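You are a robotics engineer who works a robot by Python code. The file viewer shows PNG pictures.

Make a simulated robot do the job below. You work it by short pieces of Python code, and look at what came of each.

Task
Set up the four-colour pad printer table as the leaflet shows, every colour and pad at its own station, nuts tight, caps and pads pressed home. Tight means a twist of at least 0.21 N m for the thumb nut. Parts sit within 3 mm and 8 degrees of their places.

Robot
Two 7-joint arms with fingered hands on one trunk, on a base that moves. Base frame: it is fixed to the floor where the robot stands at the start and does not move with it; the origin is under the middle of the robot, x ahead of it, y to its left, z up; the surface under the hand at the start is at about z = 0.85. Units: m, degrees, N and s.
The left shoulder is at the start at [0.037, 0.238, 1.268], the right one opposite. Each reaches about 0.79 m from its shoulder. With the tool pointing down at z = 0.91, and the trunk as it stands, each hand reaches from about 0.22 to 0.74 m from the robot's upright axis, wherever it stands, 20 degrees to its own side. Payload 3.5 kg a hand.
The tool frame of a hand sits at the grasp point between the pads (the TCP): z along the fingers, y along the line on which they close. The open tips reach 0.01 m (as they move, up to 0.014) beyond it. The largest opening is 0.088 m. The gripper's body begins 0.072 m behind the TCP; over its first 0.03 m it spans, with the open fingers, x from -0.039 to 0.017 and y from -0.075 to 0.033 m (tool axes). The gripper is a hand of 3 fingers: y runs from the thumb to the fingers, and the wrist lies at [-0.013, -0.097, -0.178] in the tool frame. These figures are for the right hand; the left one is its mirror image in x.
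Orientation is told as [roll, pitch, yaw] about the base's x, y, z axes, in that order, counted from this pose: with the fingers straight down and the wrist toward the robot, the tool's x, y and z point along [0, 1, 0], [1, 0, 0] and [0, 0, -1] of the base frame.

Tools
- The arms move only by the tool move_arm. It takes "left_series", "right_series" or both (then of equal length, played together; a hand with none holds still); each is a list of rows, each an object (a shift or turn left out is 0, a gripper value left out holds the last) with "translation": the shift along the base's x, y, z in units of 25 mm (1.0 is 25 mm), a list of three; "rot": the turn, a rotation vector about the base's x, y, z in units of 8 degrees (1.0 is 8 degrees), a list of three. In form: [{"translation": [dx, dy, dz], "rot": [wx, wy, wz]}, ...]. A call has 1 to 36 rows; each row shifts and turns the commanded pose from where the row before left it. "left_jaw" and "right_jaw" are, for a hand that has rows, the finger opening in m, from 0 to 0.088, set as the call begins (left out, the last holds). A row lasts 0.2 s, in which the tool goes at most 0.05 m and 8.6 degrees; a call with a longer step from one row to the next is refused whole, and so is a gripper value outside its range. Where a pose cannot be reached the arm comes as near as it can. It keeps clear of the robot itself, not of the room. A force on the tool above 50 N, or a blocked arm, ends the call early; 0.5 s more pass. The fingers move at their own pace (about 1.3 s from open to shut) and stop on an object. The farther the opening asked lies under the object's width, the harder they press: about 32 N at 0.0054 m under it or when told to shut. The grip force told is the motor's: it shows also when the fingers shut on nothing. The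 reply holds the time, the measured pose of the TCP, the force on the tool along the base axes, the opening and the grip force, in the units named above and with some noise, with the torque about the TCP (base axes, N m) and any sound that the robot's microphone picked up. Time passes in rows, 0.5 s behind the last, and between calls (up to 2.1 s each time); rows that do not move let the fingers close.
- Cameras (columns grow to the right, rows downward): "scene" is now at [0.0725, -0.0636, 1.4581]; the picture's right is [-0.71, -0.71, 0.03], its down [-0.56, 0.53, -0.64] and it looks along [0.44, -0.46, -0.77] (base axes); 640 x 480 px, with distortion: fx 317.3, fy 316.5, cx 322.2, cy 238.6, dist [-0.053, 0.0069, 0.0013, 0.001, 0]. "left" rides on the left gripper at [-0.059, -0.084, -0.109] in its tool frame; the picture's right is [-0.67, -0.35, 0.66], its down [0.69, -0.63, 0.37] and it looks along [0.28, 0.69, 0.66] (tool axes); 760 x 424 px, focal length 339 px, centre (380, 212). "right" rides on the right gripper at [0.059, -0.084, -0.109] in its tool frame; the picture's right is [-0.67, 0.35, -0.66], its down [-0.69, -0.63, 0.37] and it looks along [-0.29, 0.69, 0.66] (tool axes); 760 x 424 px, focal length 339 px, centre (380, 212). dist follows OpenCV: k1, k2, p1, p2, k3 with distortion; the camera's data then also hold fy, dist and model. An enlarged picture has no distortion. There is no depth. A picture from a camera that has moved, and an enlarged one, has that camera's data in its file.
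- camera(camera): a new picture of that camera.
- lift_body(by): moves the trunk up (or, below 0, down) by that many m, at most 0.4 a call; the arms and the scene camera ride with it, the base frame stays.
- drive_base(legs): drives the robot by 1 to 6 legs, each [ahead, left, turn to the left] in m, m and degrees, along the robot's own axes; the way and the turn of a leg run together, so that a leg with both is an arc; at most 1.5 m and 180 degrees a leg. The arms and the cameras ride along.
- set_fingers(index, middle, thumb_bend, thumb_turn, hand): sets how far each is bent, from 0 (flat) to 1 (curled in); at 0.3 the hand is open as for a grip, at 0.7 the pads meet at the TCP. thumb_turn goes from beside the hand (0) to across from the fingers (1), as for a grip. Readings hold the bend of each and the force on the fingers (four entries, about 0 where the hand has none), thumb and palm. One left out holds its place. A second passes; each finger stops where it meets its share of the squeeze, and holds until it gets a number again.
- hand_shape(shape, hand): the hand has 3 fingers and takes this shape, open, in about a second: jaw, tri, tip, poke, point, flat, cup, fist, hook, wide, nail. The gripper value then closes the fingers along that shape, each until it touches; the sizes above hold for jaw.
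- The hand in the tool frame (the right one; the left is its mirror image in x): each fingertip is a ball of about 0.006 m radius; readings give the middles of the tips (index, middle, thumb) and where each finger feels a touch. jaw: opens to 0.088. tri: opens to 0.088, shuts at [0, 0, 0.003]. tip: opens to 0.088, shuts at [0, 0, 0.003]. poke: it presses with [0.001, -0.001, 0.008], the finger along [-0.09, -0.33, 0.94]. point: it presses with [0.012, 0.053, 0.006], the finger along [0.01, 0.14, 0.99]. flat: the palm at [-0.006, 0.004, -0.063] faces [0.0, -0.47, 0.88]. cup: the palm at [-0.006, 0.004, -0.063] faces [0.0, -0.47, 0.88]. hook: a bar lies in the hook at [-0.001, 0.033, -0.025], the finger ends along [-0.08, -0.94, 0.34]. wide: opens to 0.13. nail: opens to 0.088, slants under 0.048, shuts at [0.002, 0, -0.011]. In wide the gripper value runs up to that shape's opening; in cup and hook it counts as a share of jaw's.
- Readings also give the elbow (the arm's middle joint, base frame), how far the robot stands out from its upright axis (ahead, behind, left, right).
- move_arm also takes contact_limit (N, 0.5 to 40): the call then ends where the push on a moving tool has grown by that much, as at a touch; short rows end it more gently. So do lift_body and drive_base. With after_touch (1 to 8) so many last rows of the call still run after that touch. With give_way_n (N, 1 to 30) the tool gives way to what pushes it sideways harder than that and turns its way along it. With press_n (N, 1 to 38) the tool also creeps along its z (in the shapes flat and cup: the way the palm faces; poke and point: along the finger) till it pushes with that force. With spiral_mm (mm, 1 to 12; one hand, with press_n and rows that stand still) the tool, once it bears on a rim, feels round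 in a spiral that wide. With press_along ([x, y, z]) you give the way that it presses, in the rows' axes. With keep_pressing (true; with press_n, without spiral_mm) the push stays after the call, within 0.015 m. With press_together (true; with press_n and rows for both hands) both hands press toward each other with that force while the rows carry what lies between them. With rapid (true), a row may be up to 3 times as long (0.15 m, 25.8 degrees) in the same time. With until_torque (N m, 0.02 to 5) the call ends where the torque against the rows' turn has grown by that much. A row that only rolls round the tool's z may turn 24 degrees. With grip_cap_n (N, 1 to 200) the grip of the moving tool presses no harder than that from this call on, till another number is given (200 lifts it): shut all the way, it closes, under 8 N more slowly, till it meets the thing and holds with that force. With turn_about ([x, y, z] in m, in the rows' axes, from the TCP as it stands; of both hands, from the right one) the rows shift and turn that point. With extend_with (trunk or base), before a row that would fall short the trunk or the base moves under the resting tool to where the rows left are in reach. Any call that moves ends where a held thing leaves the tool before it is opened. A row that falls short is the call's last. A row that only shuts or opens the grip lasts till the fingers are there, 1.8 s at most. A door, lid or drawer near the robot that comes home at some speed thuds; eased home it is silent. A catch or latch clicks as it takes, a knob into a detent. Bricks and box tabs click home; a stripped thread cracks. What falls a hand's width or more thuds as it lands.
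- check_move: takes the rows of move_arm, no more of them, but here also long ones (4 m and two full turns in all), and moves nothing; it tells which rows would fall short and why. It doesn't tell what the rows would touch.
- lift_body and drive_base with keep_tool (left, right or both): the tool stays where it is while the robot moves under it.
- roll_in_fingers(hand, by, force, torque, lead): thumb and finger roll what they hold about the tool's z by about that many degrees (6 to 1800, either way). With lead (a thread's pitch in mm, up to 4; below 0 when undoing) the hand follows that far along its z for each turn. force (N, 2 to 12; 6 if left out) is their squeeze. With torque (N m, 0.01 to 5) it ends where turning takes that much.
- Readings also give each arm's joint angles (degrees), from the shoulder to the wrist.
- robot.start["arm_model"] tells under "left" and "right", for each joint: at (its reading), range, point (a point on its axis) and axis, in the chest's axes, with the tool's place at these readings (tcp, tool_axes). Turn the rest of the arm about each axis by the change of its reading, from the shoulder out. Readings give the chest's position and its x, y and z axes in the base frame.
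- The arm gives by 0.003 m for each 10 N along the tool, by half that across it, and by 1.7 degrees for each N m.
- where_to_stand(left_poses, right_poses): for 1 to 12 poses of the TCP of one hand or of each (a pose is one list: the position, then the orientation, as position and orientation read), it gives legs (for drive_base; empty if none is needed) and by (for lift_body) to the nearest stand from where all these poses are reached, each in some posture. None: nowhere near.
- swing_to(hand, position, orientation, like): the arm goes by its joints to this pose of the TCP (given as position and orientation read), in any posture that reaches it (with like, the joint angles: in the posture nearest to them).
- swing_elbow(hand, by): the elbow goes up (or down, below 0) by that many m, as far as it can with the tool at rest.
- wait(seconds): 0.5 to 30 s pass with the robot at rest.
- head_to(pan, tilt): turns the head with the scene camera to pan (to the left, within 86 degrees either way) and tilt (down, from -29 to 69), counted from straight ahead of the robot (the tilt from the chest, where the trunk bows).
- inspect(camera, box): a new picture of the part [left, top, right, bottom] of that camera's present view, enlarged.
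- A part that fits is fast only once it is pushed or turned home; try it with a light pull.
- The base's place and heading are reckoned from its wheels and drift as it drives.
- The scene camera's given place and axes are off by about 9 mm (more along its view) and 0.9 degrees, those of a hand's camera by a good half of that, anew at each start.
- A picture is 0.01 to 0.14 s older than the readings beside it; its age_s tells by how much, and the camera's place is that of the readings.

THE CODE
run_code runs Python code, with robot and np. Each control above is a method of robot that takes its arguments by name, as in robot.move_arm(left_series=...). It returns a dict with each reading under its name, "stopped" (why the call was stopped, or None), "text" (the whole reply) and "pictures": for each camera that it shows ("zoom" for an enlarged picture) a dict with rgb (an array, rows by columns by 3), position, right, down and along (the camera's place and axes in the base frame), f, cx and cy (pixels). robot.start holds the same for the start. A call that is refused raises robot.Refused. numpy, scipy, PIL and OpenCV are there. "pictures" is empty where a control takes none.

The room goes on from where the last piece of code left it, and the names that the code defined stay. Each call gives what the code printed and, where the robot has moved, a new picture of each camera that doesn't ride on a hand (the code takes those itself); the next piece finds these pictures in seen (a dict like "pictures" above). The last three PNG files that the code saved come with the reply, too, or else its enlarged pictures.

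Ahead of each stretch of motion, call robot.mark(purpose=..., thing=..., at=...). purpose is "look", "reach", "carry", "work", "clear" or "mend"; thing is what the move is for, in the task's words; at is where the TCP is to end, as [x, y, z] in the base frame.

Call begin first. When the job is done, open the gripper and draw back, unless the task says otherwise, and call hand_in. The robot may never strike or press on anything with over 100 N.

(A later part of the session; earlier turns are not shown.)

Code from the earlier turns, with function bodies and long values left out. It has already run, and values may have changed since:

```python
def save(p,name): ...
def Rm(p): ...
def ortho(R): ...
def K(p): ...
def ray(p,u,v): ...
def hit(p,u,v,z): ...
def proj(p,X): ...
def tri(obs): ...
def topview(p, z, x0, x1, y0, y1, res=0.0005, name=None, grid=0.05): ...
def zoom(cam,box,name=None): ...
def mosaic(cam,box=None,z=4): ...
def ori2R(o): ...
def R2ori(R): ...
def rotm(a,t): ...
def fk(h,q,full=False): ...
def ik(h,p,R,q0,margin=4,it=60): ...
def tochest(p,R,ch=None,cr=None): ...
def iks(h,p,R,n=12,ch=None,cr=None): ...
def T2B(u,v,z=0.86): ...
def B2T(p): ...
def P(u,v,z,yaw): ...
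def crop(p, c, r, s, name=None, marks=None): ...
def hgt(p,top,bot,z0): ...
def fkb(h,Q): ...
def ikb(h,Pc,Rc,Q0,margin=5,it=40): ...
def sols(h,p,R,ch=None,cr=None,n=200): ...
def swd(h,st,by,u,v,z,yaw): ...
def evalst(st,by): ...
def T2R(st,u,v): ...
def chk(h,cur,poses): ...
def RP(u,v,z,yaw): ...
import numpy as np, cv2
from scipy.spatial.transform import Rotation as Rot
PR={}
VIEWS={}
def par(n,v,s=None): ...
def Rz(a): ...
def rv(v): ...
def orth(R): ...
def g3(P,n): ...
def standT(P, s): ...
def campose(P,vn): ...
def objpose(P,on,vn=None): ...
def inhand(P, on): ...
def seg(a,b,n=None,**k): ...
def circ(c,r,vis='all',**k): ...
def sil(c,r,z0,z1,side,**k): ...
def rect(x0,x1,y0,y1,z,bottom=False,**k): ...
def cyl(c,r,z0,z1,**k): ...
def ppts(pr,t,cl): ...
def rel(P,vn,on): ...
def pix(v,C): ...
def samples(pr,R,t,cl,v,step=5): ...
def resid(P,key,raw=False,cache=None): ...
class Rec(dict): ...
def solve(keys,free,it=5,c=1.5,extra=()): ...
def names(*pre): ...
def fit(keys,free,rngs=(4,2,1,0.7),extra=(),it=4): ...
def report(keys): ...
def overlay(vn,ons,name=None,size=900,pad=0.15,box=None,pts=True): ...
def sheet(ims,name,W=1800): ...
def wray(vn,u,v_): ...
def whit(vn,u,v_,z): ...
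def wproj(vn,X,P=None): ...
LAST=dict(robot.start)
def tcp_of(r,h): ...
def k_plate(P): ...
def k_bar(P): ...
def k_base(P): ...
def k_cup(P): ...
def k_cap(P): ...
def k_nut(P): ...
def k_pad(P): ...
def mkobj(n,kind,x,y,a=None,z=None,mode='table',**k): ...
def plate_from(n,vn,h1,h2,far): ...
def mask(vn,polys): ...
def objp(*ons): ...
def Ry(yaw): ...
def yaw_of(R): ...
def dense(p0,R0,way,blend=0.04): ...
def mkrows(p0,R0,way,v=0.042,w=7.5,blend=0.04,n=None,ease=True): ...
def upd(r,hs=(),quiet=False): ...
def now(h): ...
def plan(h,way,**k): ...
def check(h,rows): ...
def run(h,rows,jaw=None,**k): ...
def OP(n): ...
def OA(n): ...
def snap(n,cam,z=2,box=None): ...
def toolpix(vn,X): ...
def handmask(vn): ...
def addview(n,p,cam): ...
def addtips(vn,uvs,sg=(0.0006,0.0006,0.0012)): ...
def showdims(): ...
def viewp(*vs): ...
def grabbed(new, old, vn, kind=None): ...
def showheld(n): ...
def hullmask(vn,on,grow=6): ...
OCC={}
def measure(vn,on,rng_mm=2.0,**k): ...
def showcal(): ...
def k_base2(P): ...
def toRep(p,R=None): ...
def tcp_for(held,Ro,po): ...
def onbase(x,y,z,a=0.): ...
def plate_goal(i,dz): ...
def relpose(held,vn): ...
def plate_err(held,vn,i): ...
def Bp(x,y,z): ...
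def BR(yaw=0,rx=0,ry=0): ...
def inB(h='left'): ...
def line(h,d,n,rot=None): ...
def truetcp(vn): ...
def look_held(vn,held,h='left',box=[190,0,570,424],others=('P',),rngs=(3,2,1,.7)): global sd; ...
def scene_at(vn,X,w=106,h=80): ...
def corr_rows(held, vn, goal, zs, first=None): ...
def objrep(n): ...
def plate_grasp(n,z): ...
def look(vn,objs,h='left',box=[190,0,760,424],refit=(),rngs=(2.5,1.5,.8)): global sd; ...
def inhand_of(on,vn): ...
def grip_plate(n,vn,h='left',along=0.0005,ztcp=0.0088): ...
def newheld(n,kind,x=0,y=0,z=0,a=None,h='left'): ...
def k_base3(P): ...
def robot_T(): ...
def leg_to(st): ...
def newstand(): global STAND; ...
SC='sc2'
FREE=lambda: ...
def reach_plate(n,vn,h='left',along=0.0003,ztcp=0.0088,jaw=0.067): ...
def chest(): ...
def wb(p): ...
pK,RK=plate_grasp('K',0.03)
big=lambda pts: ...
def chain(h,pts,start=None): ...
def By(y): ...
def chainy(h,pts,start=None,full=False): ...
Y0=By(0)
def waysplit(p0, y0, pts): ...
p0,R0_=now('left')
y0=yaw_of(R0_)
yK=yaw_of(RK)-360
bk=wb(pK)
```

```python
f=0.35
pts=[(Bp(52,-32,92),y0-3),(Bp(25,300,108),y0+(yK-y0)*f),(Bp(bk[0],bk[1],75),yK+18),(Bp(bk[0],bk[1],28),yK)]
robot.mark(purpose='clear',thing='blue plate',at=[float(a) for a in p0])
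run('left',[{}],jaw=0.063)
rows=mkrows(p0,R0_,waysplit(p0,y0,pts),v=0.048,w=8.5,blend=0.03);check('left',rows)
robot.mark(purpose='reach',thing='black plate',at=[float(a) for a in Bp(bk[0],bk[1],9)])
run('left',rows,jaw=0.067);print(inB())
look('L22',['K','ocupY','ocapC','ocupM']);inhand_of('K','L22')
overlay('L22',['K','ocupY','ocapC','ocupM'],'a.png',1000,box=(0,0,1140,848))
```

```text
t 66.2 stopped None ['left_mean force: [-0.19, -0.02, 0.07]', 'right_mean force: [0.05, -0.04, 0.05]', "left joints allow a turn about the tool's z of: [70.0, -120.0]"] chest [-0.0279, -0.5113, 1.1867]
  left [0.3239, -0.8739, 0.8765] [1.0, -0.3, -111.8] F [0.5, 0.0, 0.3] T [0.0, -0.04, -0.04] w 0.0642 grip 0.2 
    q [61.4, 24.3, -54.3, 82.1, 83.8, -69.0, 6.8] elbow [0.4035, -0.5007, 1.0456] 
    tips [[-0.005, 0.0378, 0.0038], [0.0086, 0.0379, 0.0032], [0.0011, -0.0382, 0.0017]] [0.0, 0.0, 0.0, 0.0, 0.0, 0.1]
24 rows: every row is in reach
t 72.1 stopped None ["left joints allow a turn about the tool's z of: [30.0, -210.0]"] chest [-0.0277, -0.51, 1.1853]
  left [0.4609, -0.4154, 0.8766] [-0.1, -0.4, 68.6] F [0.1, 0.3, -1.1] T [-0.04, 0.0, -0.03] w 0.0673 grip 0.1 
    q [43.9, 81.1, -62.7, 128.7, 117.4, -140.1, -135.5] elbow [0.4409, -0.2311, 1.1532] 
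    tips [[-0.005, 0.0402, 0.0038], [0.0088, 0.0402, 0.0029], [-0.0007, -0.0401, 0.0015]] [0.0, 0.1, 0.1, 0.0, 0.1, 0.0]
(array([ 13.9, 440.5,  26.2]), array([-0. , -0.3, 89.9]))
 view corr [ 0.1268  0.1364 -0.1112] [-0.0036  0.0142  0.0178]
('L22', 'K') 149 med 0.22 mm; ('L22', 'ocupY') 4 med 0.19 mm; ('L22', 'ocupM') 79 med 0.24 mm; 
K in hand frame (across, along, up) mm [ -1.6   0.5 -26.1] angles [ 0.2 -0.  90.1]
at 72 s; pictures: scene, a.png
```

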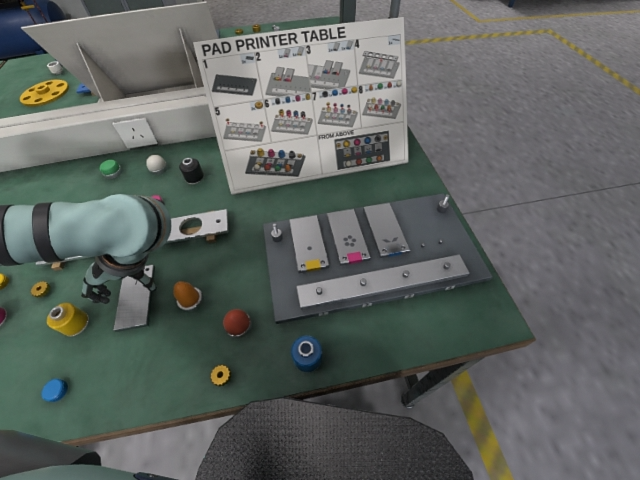

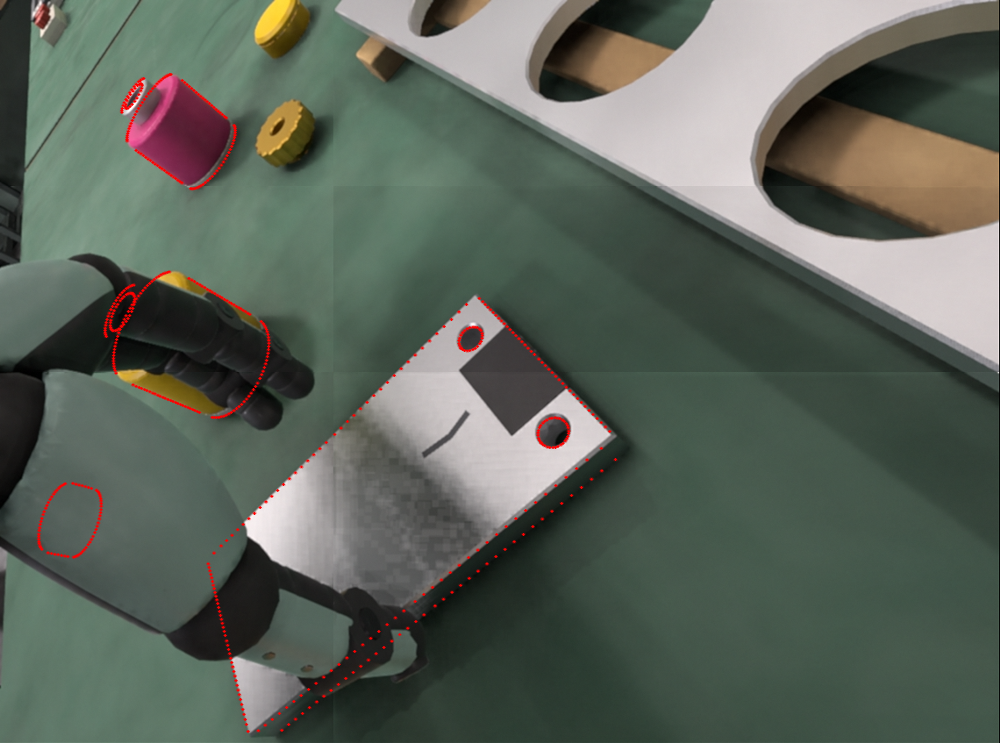

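```python
reach_plate('K','L22',jaw=None)
newheld('Kh','plate',0,0.0005,-0.009,np.pi/2)
look_held('L23','Kh',others=('ocupM','B'))
pg,Rg=tcp_for('Kh',*plate_goal(4,0.0145))
p0,R0_=now('left');y0=yaw_of(R0_);y1=yaw_of(Rg)+360;b0=inB()[0];print(y0,y1)
pts=[(Bp(b0[0],b0[1],22),y0+4),(Bp(b0[0]+3,b0[1]-10,84),y0+42),(Bp(25,300,90),y0+(y1-y0)*0.62),(Bp(50,-104,74),y1-4),(pg,y1)]
way=waysplit(p0,y0,pts);way[-1]=(pg,Rg)
rows=mkrows(p0,R0_,way,v=0.048,w=8.5,blend=0.025);check('left',rows+line('left',[0,0,-0.014],1))
```

```text
t 72.9 stopped None ['left_touch: [-, [0.0088, 0.0403, 0.0107], -]', "left joints allow a turn about the tool's z of: [30.0, -210.0]"] chest [-0.0272, -0.5092, 1.1859]
  left [0.4588, -0.4163, 0.8595] [-0.4, -0.1, 68.9] F [0.8, 0.0, 2.6] T [0.15, 0.01, -0.02] w 0.0673 grip 0.1 
    q [41.3, 79.1, -62.3, 127.1, 113.3, -138.6, -136.7] elbow [0.436, -0.2329, 1.1421] 
    tips [[-0.005, 0.0402, 0.0038], [0.0088, 0.0402, 0.0029], [-0.0007, -0.0401, 0.0015]] [0.1, 3.4, 0.0, 0.0, 0.0, 0.1]
(array([ 12.1, 438.7,   8. ]), array([-0.3, -0. , 89.9]))
t 74.7 stopped None ['left_mean force: [0.36, 0.71, 5.21]', 'left_touch: [[-0.005, 0.0285, 0.0039], [0.0095, 0.0281, 0.0029], [-0.0002, -0.0283, 0.0033]]', 'right_mean force: [-0.02, 0.16, 0.25]', "left joints allow a turn about the tool's z of: [30.0, -210.0]"] chest [-0.0271, -0.5092, 1.1858]
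  left [0.4588, -0.4164, 0.8594] [-0.4, 0.0, 68.8] F [0.9, 0.0, 5.3] T [0.05, -0.05, -0.01] w 0.0412 grip 31.3 
    q [41.2, 79.1, -62.2, 127.2, 113.1, -138.4, -136.8] elbow [0.436, -0.2329, 1.1421] 
    tips [[-0.0046, 0.0301, 0.0032], [0.0101, 0.0309, 0.0028], [-0.0004, -0.0318, 0.003]] [22.5, 12.7, 0.0, 0.0, 32.3, 0.0]
(array([ 12.1, 438.6,   8. ]), array([-0.4,  0.1, 89.8])) [[-0.005, 0.0285, 0.0039], [0.0095, 0.0281, 0.0029], [-0.0002, -0.0283, 0.0033]]
Kh xyz mm [ 0.07  0.11 -8.98] rx,ry,a [ 0.46 -0.83 90.09] sd [0.66, 0.25, 0.6]
 view corr [ 0.0888 -0.7821 -0.483 ] [ 0.0704  0.0559 -0.055 ]
('L23', 'Kh') 128 med 0.09 mm; ('L23', 'ocupM') 81 med 0.21 mm; ('L23', 'B') 119 med 0.08 mm; 
68.71652066811032 248.7845768344414
25 rows: every row is in reach
at 75 s; pictures: scene, 433_zoom.png, 434_zoom.png, 435_zoom.png
```

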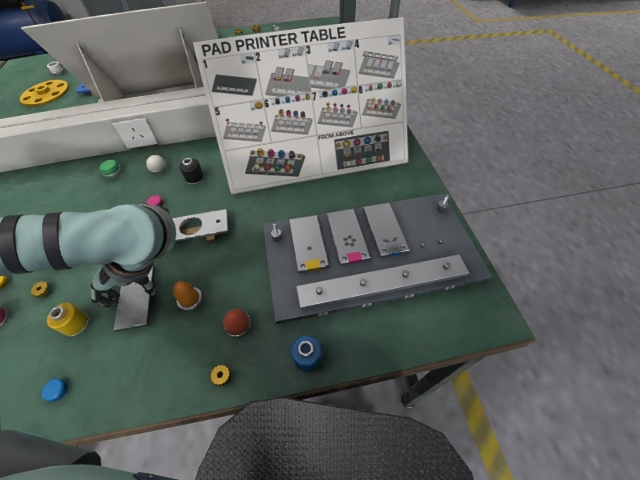

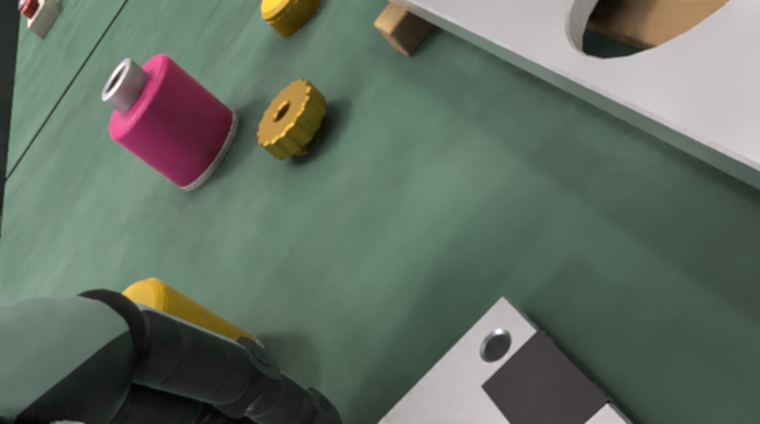

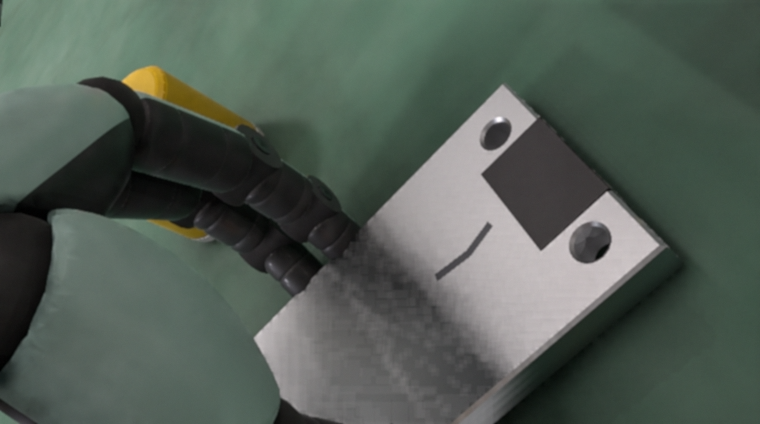

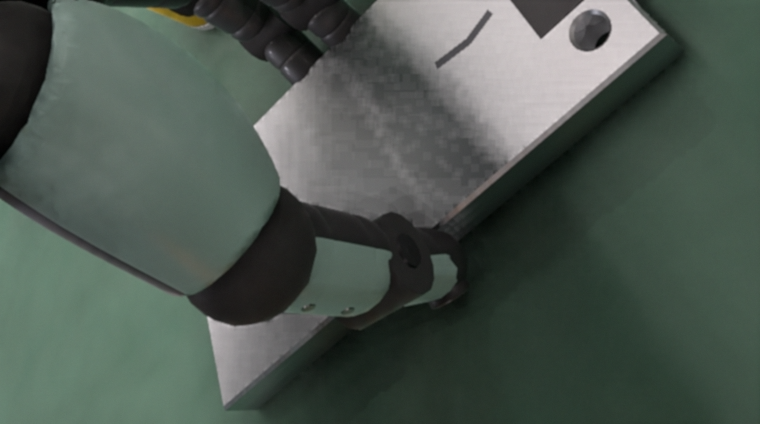

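```python
robot.mark(purpose='carry',thing='black plate',at=[float(a) for a in pg-[0,0,0.014]])
run('left',rows);print(inB(),LAST.get('left_touch'))
OCC[('L24','P')]=['Y3','M3','C3']
look_held('L24','Kh',rngs=(4,3,2,1,.7));plate_err('Kh','L24',4)
scene_at('S10',Bp(30,-100,25));VIEWS['S10']['held']=['Kh'];VIEWS['S10']['tcp']['left']=truetcp('L24');OCC[('S10','P')]=['Y3','M3','C3']
fit([('S10','P'),('S10','M3')],viewp('S10'),rngs=(1.5,1));overlay('S10',['P','Kh','C3'],'b.png',1100,box=(0,0,640,480))
overlay('L24',['P','Kh'],'a.png',1000,box=(0,0,760,848))
```

```text
t 80.6 stopped None ['left_touch: [[-0.0061, 0.0273, 0.0027], [0.009, 0.028, 0.004], [-0.0001, -0.0287, 0.0028]]', "left joints allow a turn about the tool's z of: [30.0, -100.0]"] chest [-0.0273, -0.5116, 1.1861]
  left [0.2952, -0.9464, 0.8924] [-0.3, 0.7, -111.2] F [-0.7, -0.1, -4.8] T [-0.03, 0.03, 0.01] w 0.0404 grip 31.7 
    q [86.3, 17.6, -84.0, 63.1, 105.7, -46.3, 1.6] elbow [0.3839, -0.584, 1.1487] 
    tips [[-0.0064, 0.03, 0.0034], [0.0094, 0.0297, 0.0031], [-0.0004, -0.0318, 0.003]] [20.5, 10.8, 0.0, 0.1, 31.2, 0.1]
(array([  52.4, -114.2,   41.6]), array([ -0.3,   0.8, -89.8])) [[-0.0061, 0.0273, 0.0027], [0.009, 0.028, 0.004], [-0.0001, -0.0287, 0.0028]]
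Kh xyz mm [-0.86 -0.9  -9.94] rx,ry,a [-0.54 -0.26 89.32] sd [0.6, 0.21, 0.55]
 view corr [ 0.9252 -0.562  -0.5108] [0.0775 0.1401 0.0045]
('L24', 'Kh') 146 med 0.03 mm; ('L24', 'P') 87 med 0.05 mm; 
 hole 1 mm [-0.79  1.52 14.56]
 hole -1 mm [-1.16  1.52 14.21]
 angles [ 0.56  0.93 -0.58]
at 81 s; pictures: scene, b.png, a.png
```

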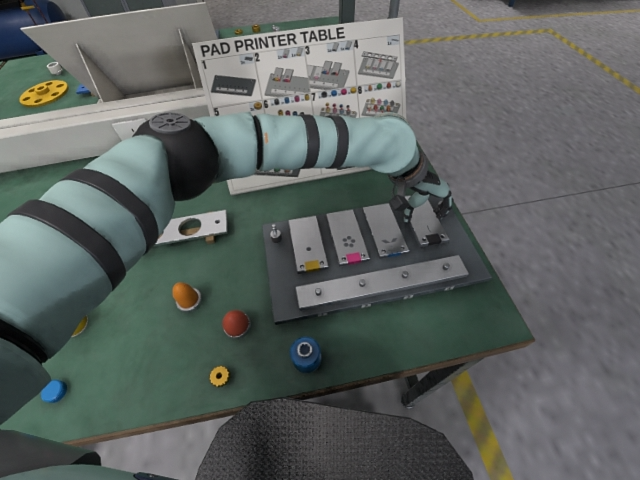

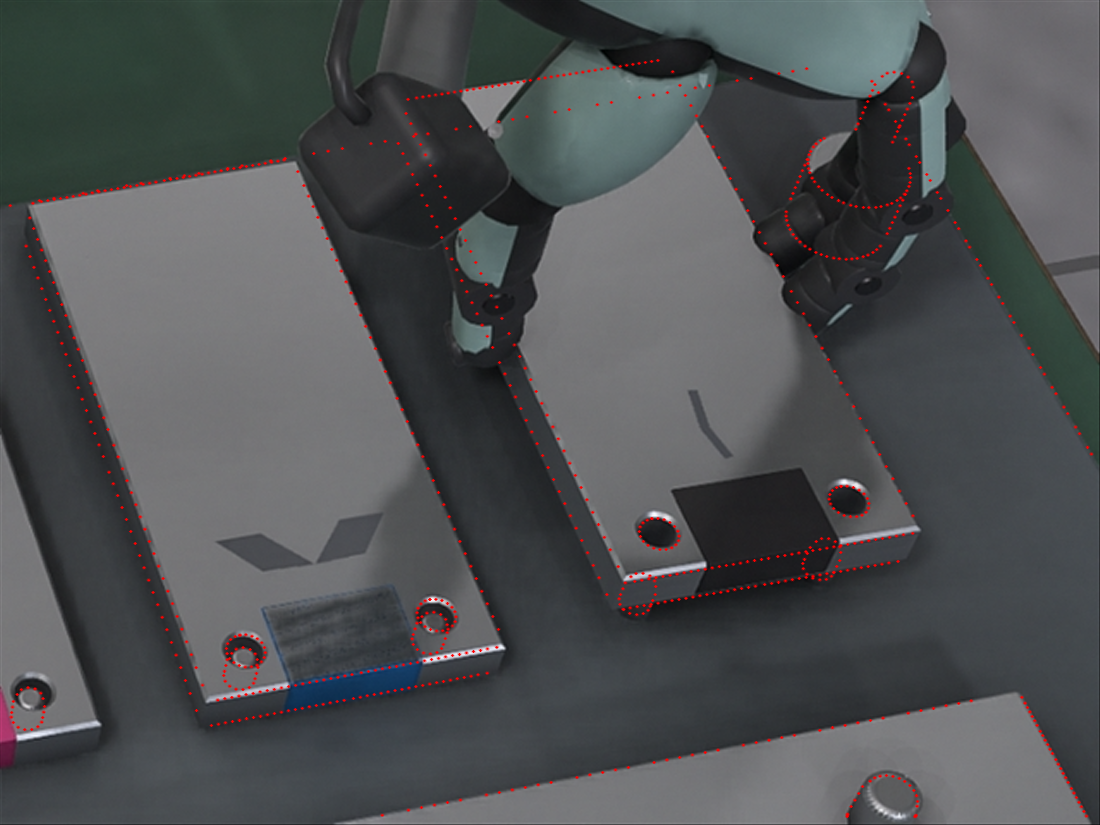

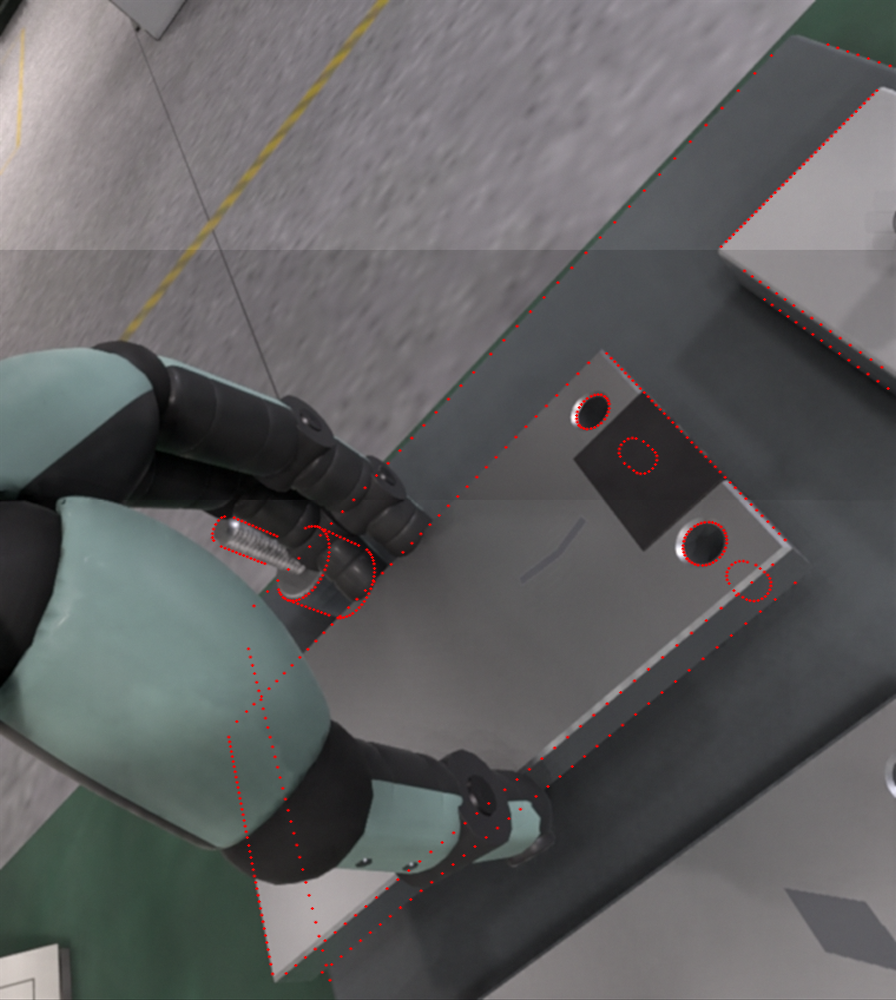

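```python
rows,d=corr_rows('Kh','L24',plate_goal(4,0),[-0.0025,-0.0035,-0.004,-0.0035,-0.0015])
run('left',rows,contact_limit=10);print(inB(),LAST.get('left_touch'))
OCC[('L25','P')]=['Y3','M3','C3']
look_held('L25','Kh');plate_err('Kh','L25',4)
overlay('L25',['P','Kh'],'a.png',1000,box=(100,200,760,600))
```

```text
shift [  0.46  -1.13 -13.52] turn [-0.86 -0.67  0.58]
t 81.8 stopped None ['left_touch: [[-0.0068, 0.0265, 0.0023], [0.0084, 0.0273, 0.0029], [-0.0014, -0.029, 0.003]]', "left joints allow a turn about the tool's z of: [30.0, -10.0]"] chest [-0.0277, -0.5113, 1.1858]
  left [0.2974, -0.9467, 0.8787] [0.5, 0.5, -110.7] F [0.3, 1.1, -2.7] T [-0.06, 0.0, -0.05] w 0.0402 grip 31.8 
    q [85.5, 16.6, -85.3, 61.8, 103.8, -44.0, 1.3] elbow [0.3795, -0.5847, 1.1385] 
    tips [[-0.0064, 0.03, 0.0034], [0.0094, 0.0297, 0.0031], [-0.001, -0.0318, 0.0032]] [20.2, 10.7, 0.0, 0.0, 31.2, 0.0]
(array([  52.4, -116.6,   27.1]), array([  0.5,   0.6, -89.4])) [[-0.0068, 0.0265, 0.0023], [0.0084, 0.0273, 0.0029], [-0.0014, -0.029, 0.003]]
Kh xyz mm [ -0.88  -1.41 -10.  ] rx,ry,a [-0.32 -0.66 89.76] sd [0.62, 0.23, 0.57]
 view corr [ 0.8491  0.1948 -0.2638] [-0.0086  0.0972  0.0569]
('L25', 'Kh') 119 med 0.04 mm; ('L25', 'P') 89 med 0.10 mm; 
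 hole 1 mm [-0.53 -1.28 -1.58]
 hole -1 mm [-0.33 -1.28 -1.61]
 angles [ 0.05 -0.19  0.33]
at 82 s; pictures: scene, a.png
```

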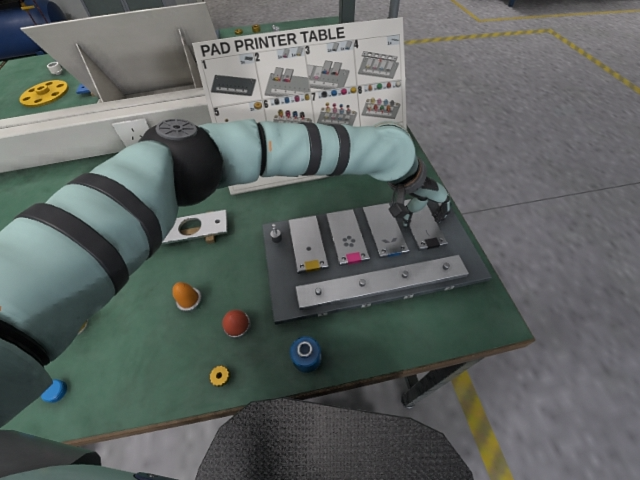

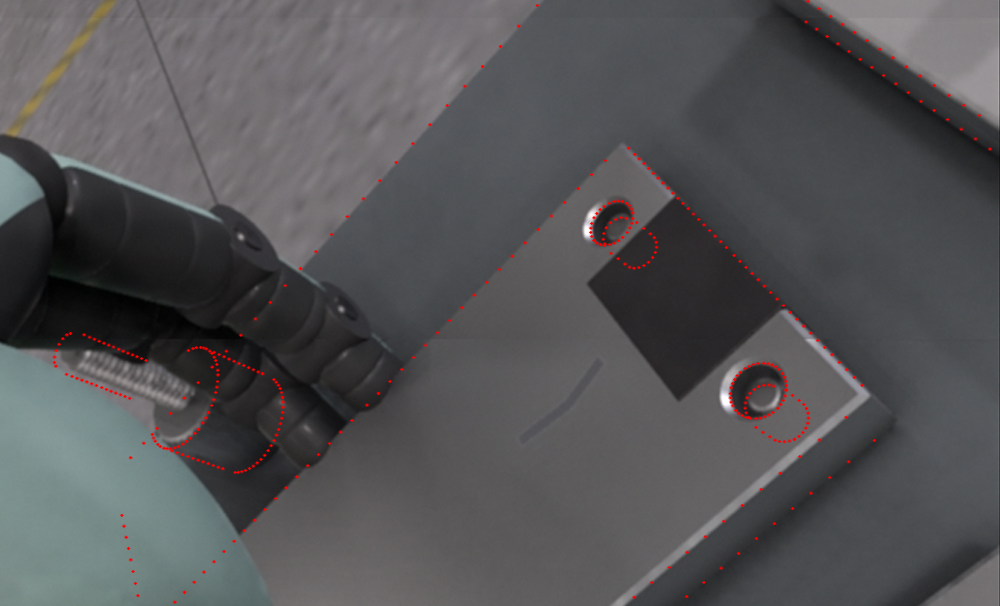

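```python
R_,p_=plate_goal(4,0);mkobj('K3','plate',p_[0],p_[1],PR['P.a'],PR['bs.T'])
pB,aB=objrep('B');print(wb(pB),aB,Y0,PR['B.z'])
zB=PR['zt']+PR['B.z']+0.002+0.0032
RBg=Ry(aB);gB=np.r_[(pB-RBg@[0.0003,0,0])[:2],zB];bb=wb(gB);print(bb)
p0,R0_=now('left');y0=yaw_of(R0_);b0=inB()[0]
pts=[(Bp(b0[0]-2,b0[1]+8,95),y0+2),(Bp(bb[0]-5,bb[1]-30,95),aB-8),(gB+[0,0,0.025],aB)]
rows=mkrows(p0,R0_,waysplit(p0,y0,pts),v=0.048,w=8.4,blend=0.03);check('left',rows)
print(chainy('left',pts+[(gB,aB),(gB+[0,0,.07],aB),(Bp(78,0,90),Y0),(Bp(78,0,38),Y0)]))
Q,E=sols('left',Bp(78,0,65),BR(0),*chest());o=np.argsort(E[:,2]);print(len(Q))
for i in o[::max(1,len(o)//8)]: print('   ',np.round(Q[i]),np.round(wb(E[i])))
print(wb(robot.camera(camera='scene')['pictures']['scene']['position']))
```

```text
[144.8798 452.8234  11.7139] -21.125058269689966 -21.117215341001458 0.011713932731953595
[144.8798 452.5234  16.9139]
16 rows: every row is in reach
every row is in reach
70
    [  41.  -16.  -18.   89.   13. -124.   87.] [-162.  221.  107.]
    [  42.  -14.  -20.   89.   16. -125.   90.] [-154.  227.  107.]
    [  46.   -5.  -28.   89.   32. -131.  103.] [-117.  251.  115.]
    [  50.    2.  -35.   89.  124.  134. -166.] [-87. 268. 129.]
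    [  58.   12.  -48.   90.   60. -133.  127.] [-41. 289. 166.]
    [  67.   18.  -59.   90.  159.  127. -136.] [-12. 298. 207.]
    [  94.   26.  -93.   91. -156.   99.  -97.] [ 18. 280. 342.]
    [ 111.   21. -115.   90. -132.   76.  -78.] [ -7. 239. 419.]
    [ 131.    4. -142.   90. -100.   43.  -62.] [-88. 164. 477.]
[-285.6078  142.5801  521.1428]
at 82 s; pictures: scene
```

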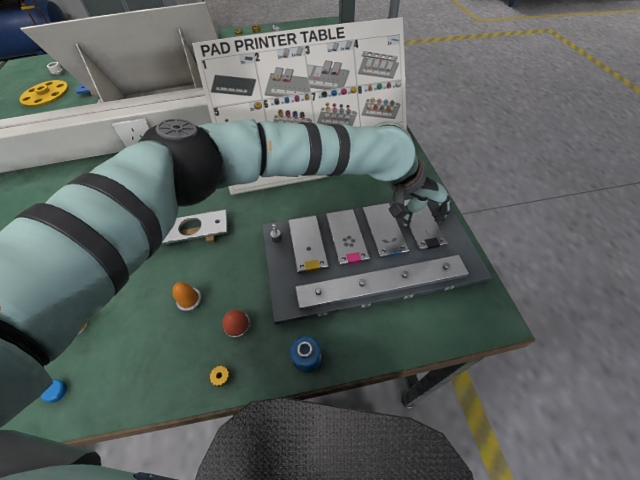

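```python
robot.mark(purpose='clear',thing='black plate',at=[float(a) for a in p0])
run('left',[{}],jaw=0.061);print(LAST.get('left_touch'))
robot.mark(purpose='reach',thing='bar',at=[float(a) for a in gB])
rows=mkrows(p0,R0_,waysplit(p0,y0,[(Bp(b0[0]-1,b0[1]+1,50),y0)]+pts),v=0.048,w=8.4,blend=0.02)
run('left',rows,jaw=0.064);print(inB())
look('L26',['B','ocapM','opadW','ocupK']);inhand_of('B','L26')
overlay('L26',['B','ocapM','opadW','ocupK'],'a.png',1000,box=(0,0,1140,848))
p=snap('S11','scene',6,[255,185,495,325]);VIEWS['S11']['cam']=SC;OCC[('S11','P')]=['Y3','M3','C3','K3']
KS11=[('S11',o) for o in('P','Y3','M3','C3','K3')]
fit(KS11,viewp('S11')+[f for f in objp('Y3','M3','C3','K3') if f[-1]!='z'],rngs=(1.5,1,.7));report(KS11)
for o in('Y3','M3','C3','K3'): print(relpose(o,'S11')[1]*1e3,OA(o)-OA('P'))
save(p,'b.png')
```

```text
t 84.1 stopped None ['left_mean force: [-0.42, -0.05, 0.9]', 'left_touch: [-, [0.0059, 0.0405, 0.0105], -]', 'right_mean force: [-0.28, -0.06, 0.02]', "left joints allow a turn about the tool's z of: [30.0, -10.0]"] chest [-0.0268, -0.5106, 1.1854]
  left [0.2971, -0.9472, 0.8768] [0.5, 0.5, -110.7] F [-0.8, -0.1, 1.0] T [-0.05, -0.04, -0.02] w 0.0641 grip 0.1 
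    q [85.4, 16.5, -85.3, 61.7, 103.7, -44.0, 1.3] elbow [0.3772, -0.5875, 1.1385] 
    tips [[-0.005, 0.0367, 0.004], [0.0083, 0.0403, 0.0022], [-0.0003, -0.0375, 0.0033]] [0.3, 0.6, 0.1, 0.0, 0.0, 0.0]
[None, [0.0059, 0.0405, 0.0105], None]
t 88.4 stopped None ["left joints allow a turn about the tool's z of: [20.0, -60.0]"] chest [-0.0264, -0.5082, 1.1848]
  left [0.5883, -0.4482, 0.8913] [0.1, -0.5, -21.3] F [-1.1, 0.4, -0.1] T [-0.03, 0.01, -0.03] w 0.0645 grip 0.2 
    q [73.5, 100.5, -102.6, 118.4, 45.7, -44.9, 103.2] elbow [0.4127, -0.1958, 1.2524] 
    tips [[-0.0053, 0.0376, 0.0038], [0.009, 0.0388, 0.0039], [-0.0002, -0.0388, 0.0028]] [0.0, 0.0, 0.1, 0.0, 0.1, 0.0]
(array([145.5, 454.6,  40.9]), array([ 0.2, -0.5,  0. ]))
 view corr [ 0.5653  0.3371 -0.1132] [-0.018   0.112   0.0468]
('L26', 'B') 228 med 0.12 mm; ('L26', 'ocapM') 49 med 0.10 mm; ('L26', 'opadW') 33 med 0.10 mm; ('L26', 'ocupK') 50 med 0.06 mm; 
B in hand frame (across, along, up) mm [ -0.2  -1.5 -28.6] angles [-0.2  0.4  0. ]
('S11', 'P') 424 med 0.12 mm; ('S11', 'Y3') 198 med 0.15 mm; ('S11', 'M3') 187 med 0.06 mm; ('S11', 'C3') 183 med 0.02 mm; ('S11', 'K3') 181 med 0.06 mm; 
[ 50.2726 114.0737  -0.0186] -0.42257630628489906
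[50.2413 37.6865 -0.0186] -0.22968489358010302
[ 50.3824 -37.8728  -0.    ] -0.4878356821320864
[  50.5242 -113.1719   -0.    ] 0.4194213435907912
at 88 s; pictures: scene, a.png, b.png
```

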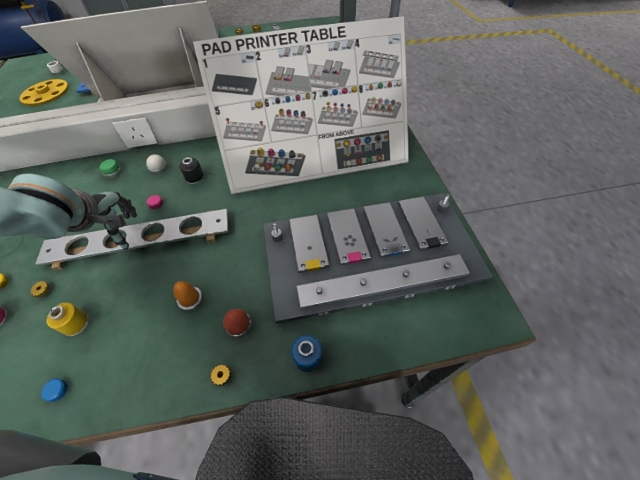

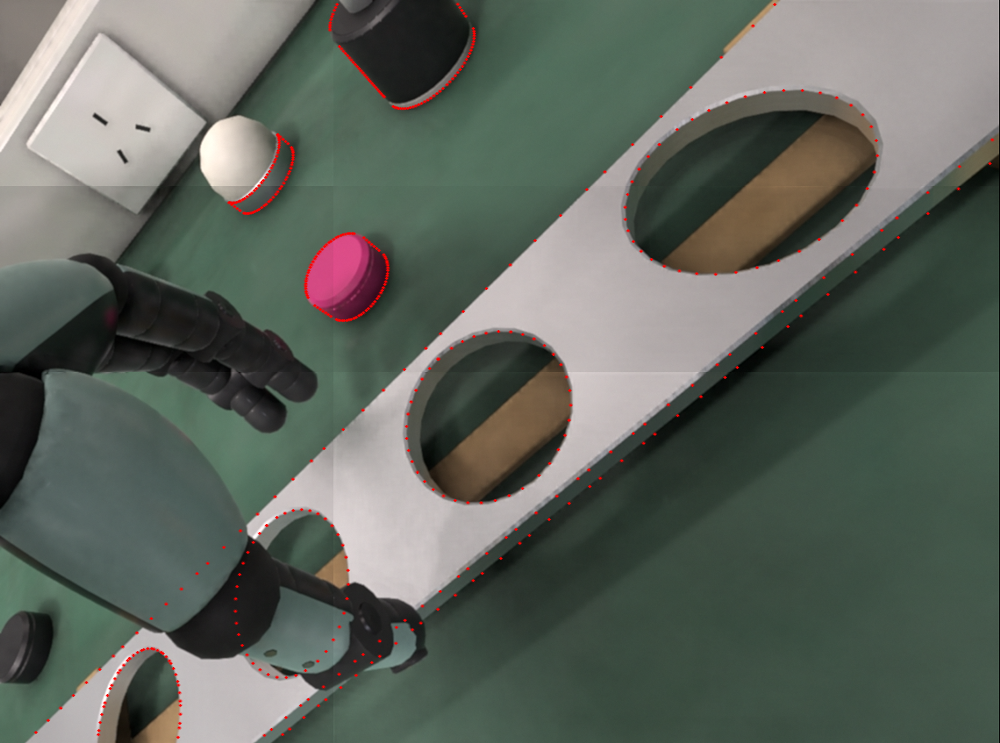

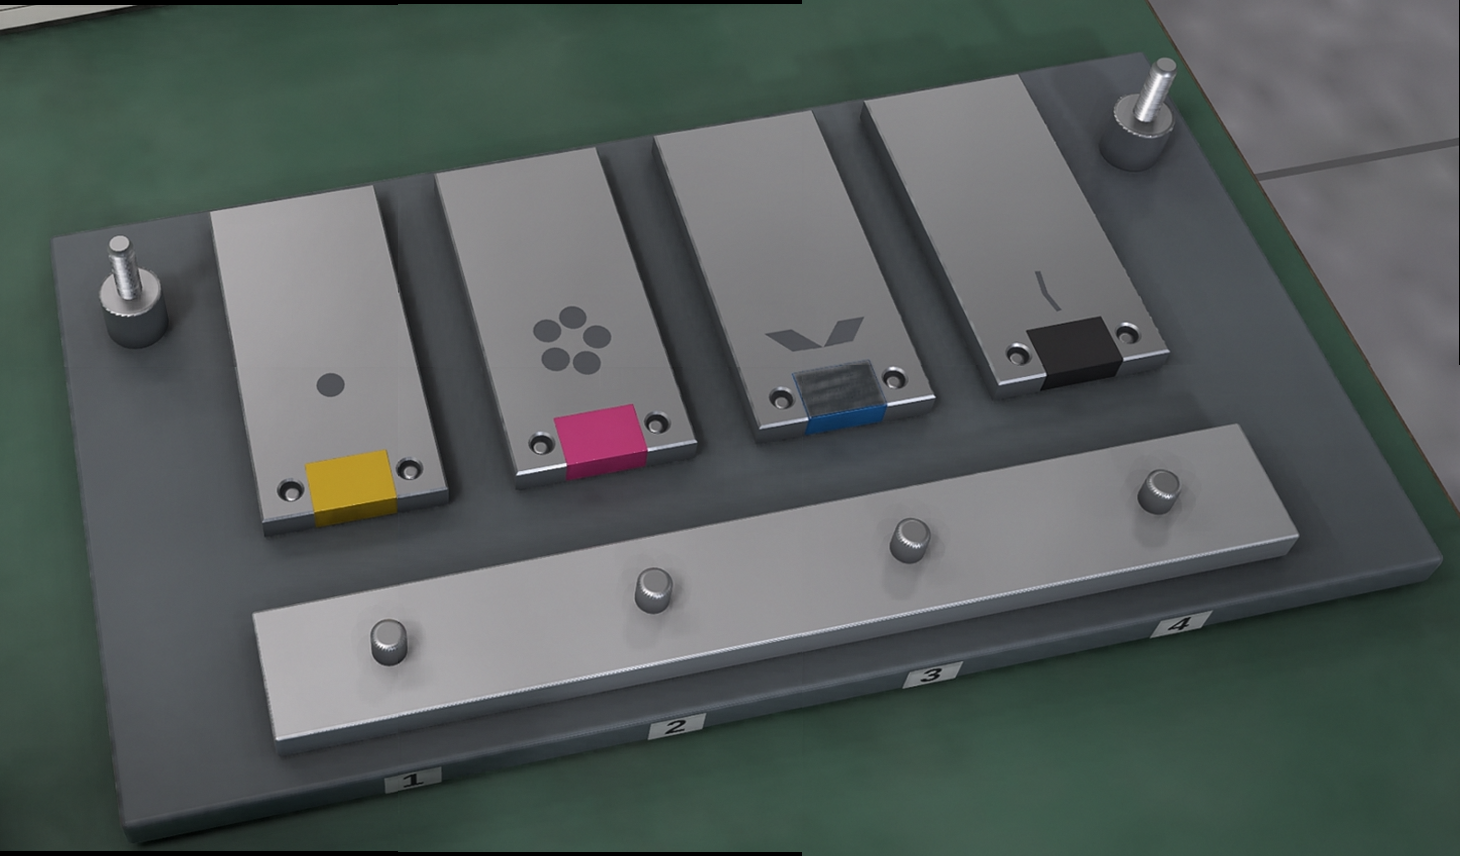

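```python
pt,Rt=truetcp('L26');pB,aB=objrep('B');RBg=Ry(aB);gB=np.r_[(pB-RBg@[-0.0003,0,0])[:2],PR['zt']+0.0178]
print(chainy('left',[(gB,aB),(gB+[0,0,.07],aB),(Bp(78,0,90),Y0),(Bp(78,0,38),Y0)]))
r1=mkrows(pt,Rt,[(gB+[0,0,0.012],RBg),(gB,RBg)],v=0.015,blend=0.005)
r2=mkrows(gB,RBg,[(gB+[0,0,.075],aB),(Bp(80,15,95),Y0),(Bp(78,0,72),Y0)],v=0.045,blend=0.025)
print(robot.check_move(left_series=r1+r2+line('left',[0,0,-.033],3))['text'])
```

```text
every row is in reach
every row is in reach
left fingertips at the last pose, as now bent (base frame): [[0.395, -0.868, 0.886], [0.4, -0.854, 0.885], [0.325, -0.835, 0.886]]
at 88 s; pictures: scene
```

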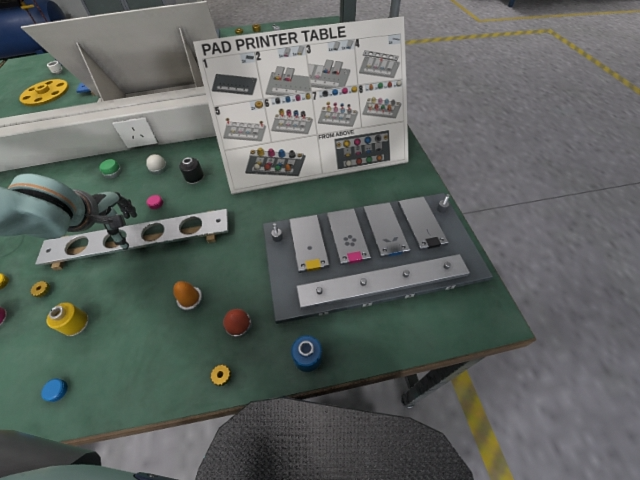

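```python
run('left',r1,jaw=0.07);print(inB())
run('left',[{}],jaw=0.0);print(inB(),LAST.get('left_touch'))
newheld('Bh','bar',0,0,-0.006,0.)
look_held('L27','Bh',box=[190,0,760,424],others=('ocupK','opadW'))
overlay('L27',['Bh','ocupK','opadW'],'a.png',1000,box=(0,0,1140,848))
```

```text
t 89.3 stopped None ["left joints allow a turn about the tool's z of: [20.0, -60.0]"] chest [-0.0261, -0.5083, 1.1848]
  left [0.5866, -0.4516, 0.8672] [-0.2, 0.1, -21.1] F [0.4, 0.0, 0.5] T [0.04, 0.02, -0.02] w 0.0702 grip 0.1 
    q [70.3, 97.4, -102.5, 116.2, 41.5, -43.7, 106.9] elbow [0.42, -0.2046, 1.2411] 
    tips [[-0.0052, 0.0396, 0.0036], [0.0098, 0.0406, 0.0043], [0.0004, -0.0429, 0.0023]] [0.0, 0.0, 0.1, 0.1, 0.1, 0.0]
(array([144.6, 451.1,  17.7]), array([-0.1,  0.2, -0. ]))
t 90.8 stopped None ['left_mean force: [-0.25, -0.07, -0.16]', 'left_touch: [[-0.0054, 0.0302, 0.0038], [0.009, 0.0296, 0.0025], [-0.0004, -0.0277, 0.0037]]', 'right_mean force: [0.12, 0.0, 0.1]', "left joints allow a turn about the tool's z of: [20.0, -60.0]"] chest [-0.0264, -0.5081, 1.1848]
  left [0.5866, -0.4514, 0.8675] [-0.2, 0.2, -21.1] F [-1.1, -0.1, 0.2] T [0.04, 0.02, -0.04] w 0.0461 grip 32.3 
    q [70.4, 97.4, -102.5, 116.1, 41.7, -43.6, 106.8] elbow [0.42, -0.2046, 1.2411] 
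    tips [[-0.0053, 0.0322, 0.0044], [0.0088, 0.0322, 0.003], [0.0004, -0.0318, 0.0028]] [19.0, 10.9, 0.0, 0.0, 30.7, 0.0]
(array([144.4, 451.3,  17.9]), array([-0.1,  0.2, -0. ])) [[-0.0054, 0.0302, 0.0038], [0.009, 0.0296, 0.0025], [-0.0004, -0.0277, 0.0037]]
Bh xyz mm [ 1.51  0.85 -5.03] rx,ry,a [0.26 0.04 0.09] sd [0.24, 0.22, 0.26]
 view corr [0.198  0.6093 0.3832] [-0.1632  0.0639  0.0077]
('L27', 'Bh') 217 med 0.06 mm; ('L27', 'ocupK') 42 med 0.08 mm; ('L27', 'opadW') 31 med 0.13 mm;
at 91 s; pictures: scene, a.png
```

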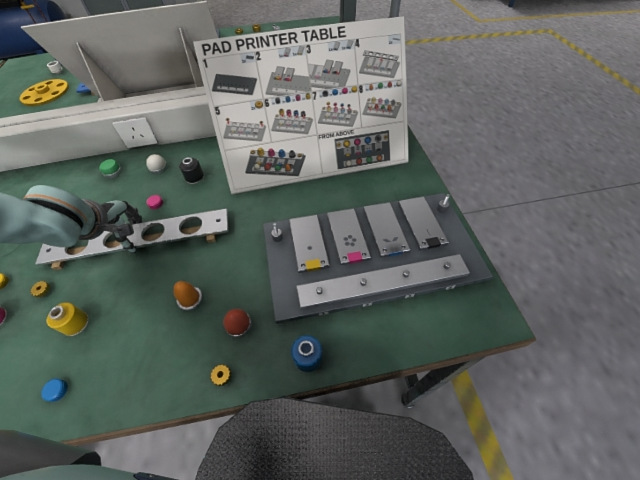

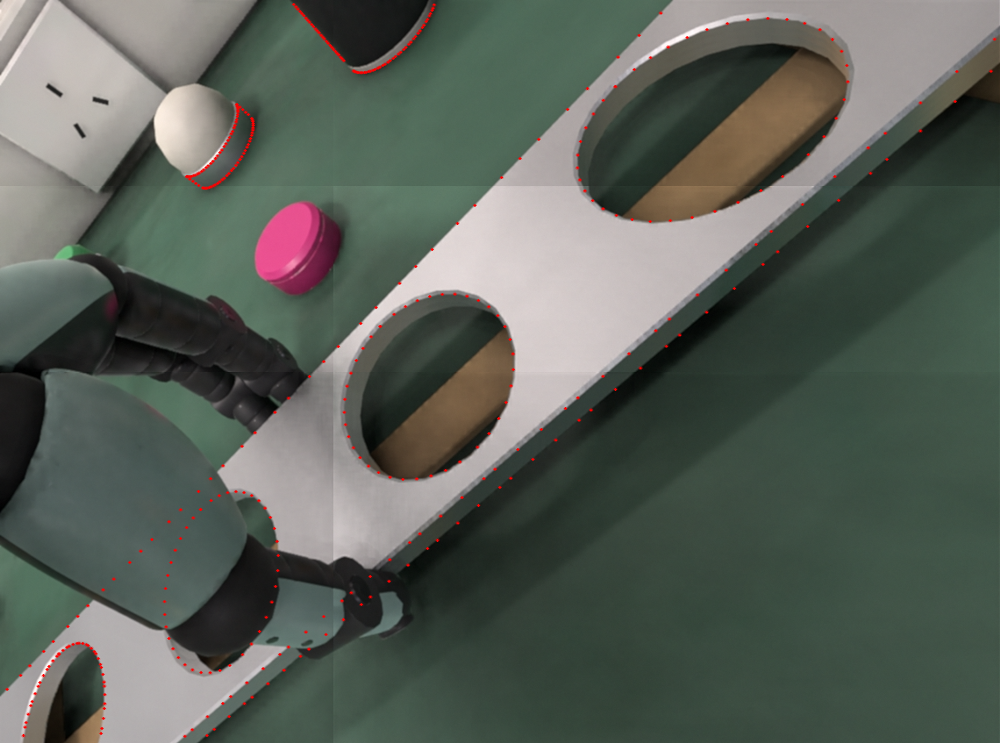

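```python
dT=PR['bar.T']-0.0061;par('bar.T',0.0061,0.0002);PR['B.z']+=dT;PR['Bh.z']+=dT
def bar_goal(dz,tilt=0.): 
    R,p=onbase(PR['bs.pu'],0,PR['bs.Ph']+dz);return R@rv([np.radians(tilt),0,0]),p
pg,Rg=tcp_for('Bh',*bar_goal(0));robot.mark(purpose='carry',thing='bar',at=[float(a) for a in pg])
p0,R0_=now('left')
run('left',mkrows(p0,R0_,[(p0+[0,0,0.07],R0_)],v=0.028));print(inB(),LAST.get('left_touch'))
look_held('L28','Bh',box=[190,0,760,424],others=('ocupK','opadW','ocapM'),rngs=(4,3,2,1,.7))
overlay('L28',['Bh','ocupK','opadW'],'a.png',900,box=(0,0,1140,848))
```

```text
t 92.1 stopped None ['left_touch: [[-0.0055, 0.0289, 0.0033], [0.0091, 0.0295, 0.003], [-0.0004, -0.0293, 0.004]]', "left joints allow a turn about the tool's z of: [20.0, -70.0]"] chest [-0.0265, -0.5078, 1.1838]
  left [0.5868, -0.451, 0.9392] [-0.2, 0.0, -21.4] F [-0.2, -0.9, -4.4] T [0.01, 0.01, 0.0] w 0.0433 grip 31.9 
    q [78.1, 106.0, -99.0, 121.6, 59.6, -48.3, 92.6] elbow [0.3948, -0.1816, 1.2673] 
    tips [[-0.0055, 0.0324, 0.0036], [0.0082, 0.0318, 0.0028], [-0.0009, -0.0321, 0.0034]] [20.7, 10.8, 0.0, 0.1, 31.5, 0.1]
(array([145. , 453.6,  88. ]), array([-0.2,  0.2, -0.1])) [[-0.0055, 0.0289, 0.0033], [0.0091, 0.0295, 0.003], [-0.0004, -0.0293, 0.004]]
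Bh xyz mm [ 1.05  0.96 -4.7 ] rx,ry,a [-0.81 -0.35  0.6 ] sd [0.23, 0.23, 0.25]
 view corr [ 0.5788 -0.1095 -0.3175] [0.0521 0.1366 0.057 ]
('L28', 'Bh') 202 med 0.09 mm; ('L28', 'ocupK') 99 med 0.19 mm; ('L28', 'opadW') 29 med 0.05 mm;
at 92 s; pictures: scene, a.png
```

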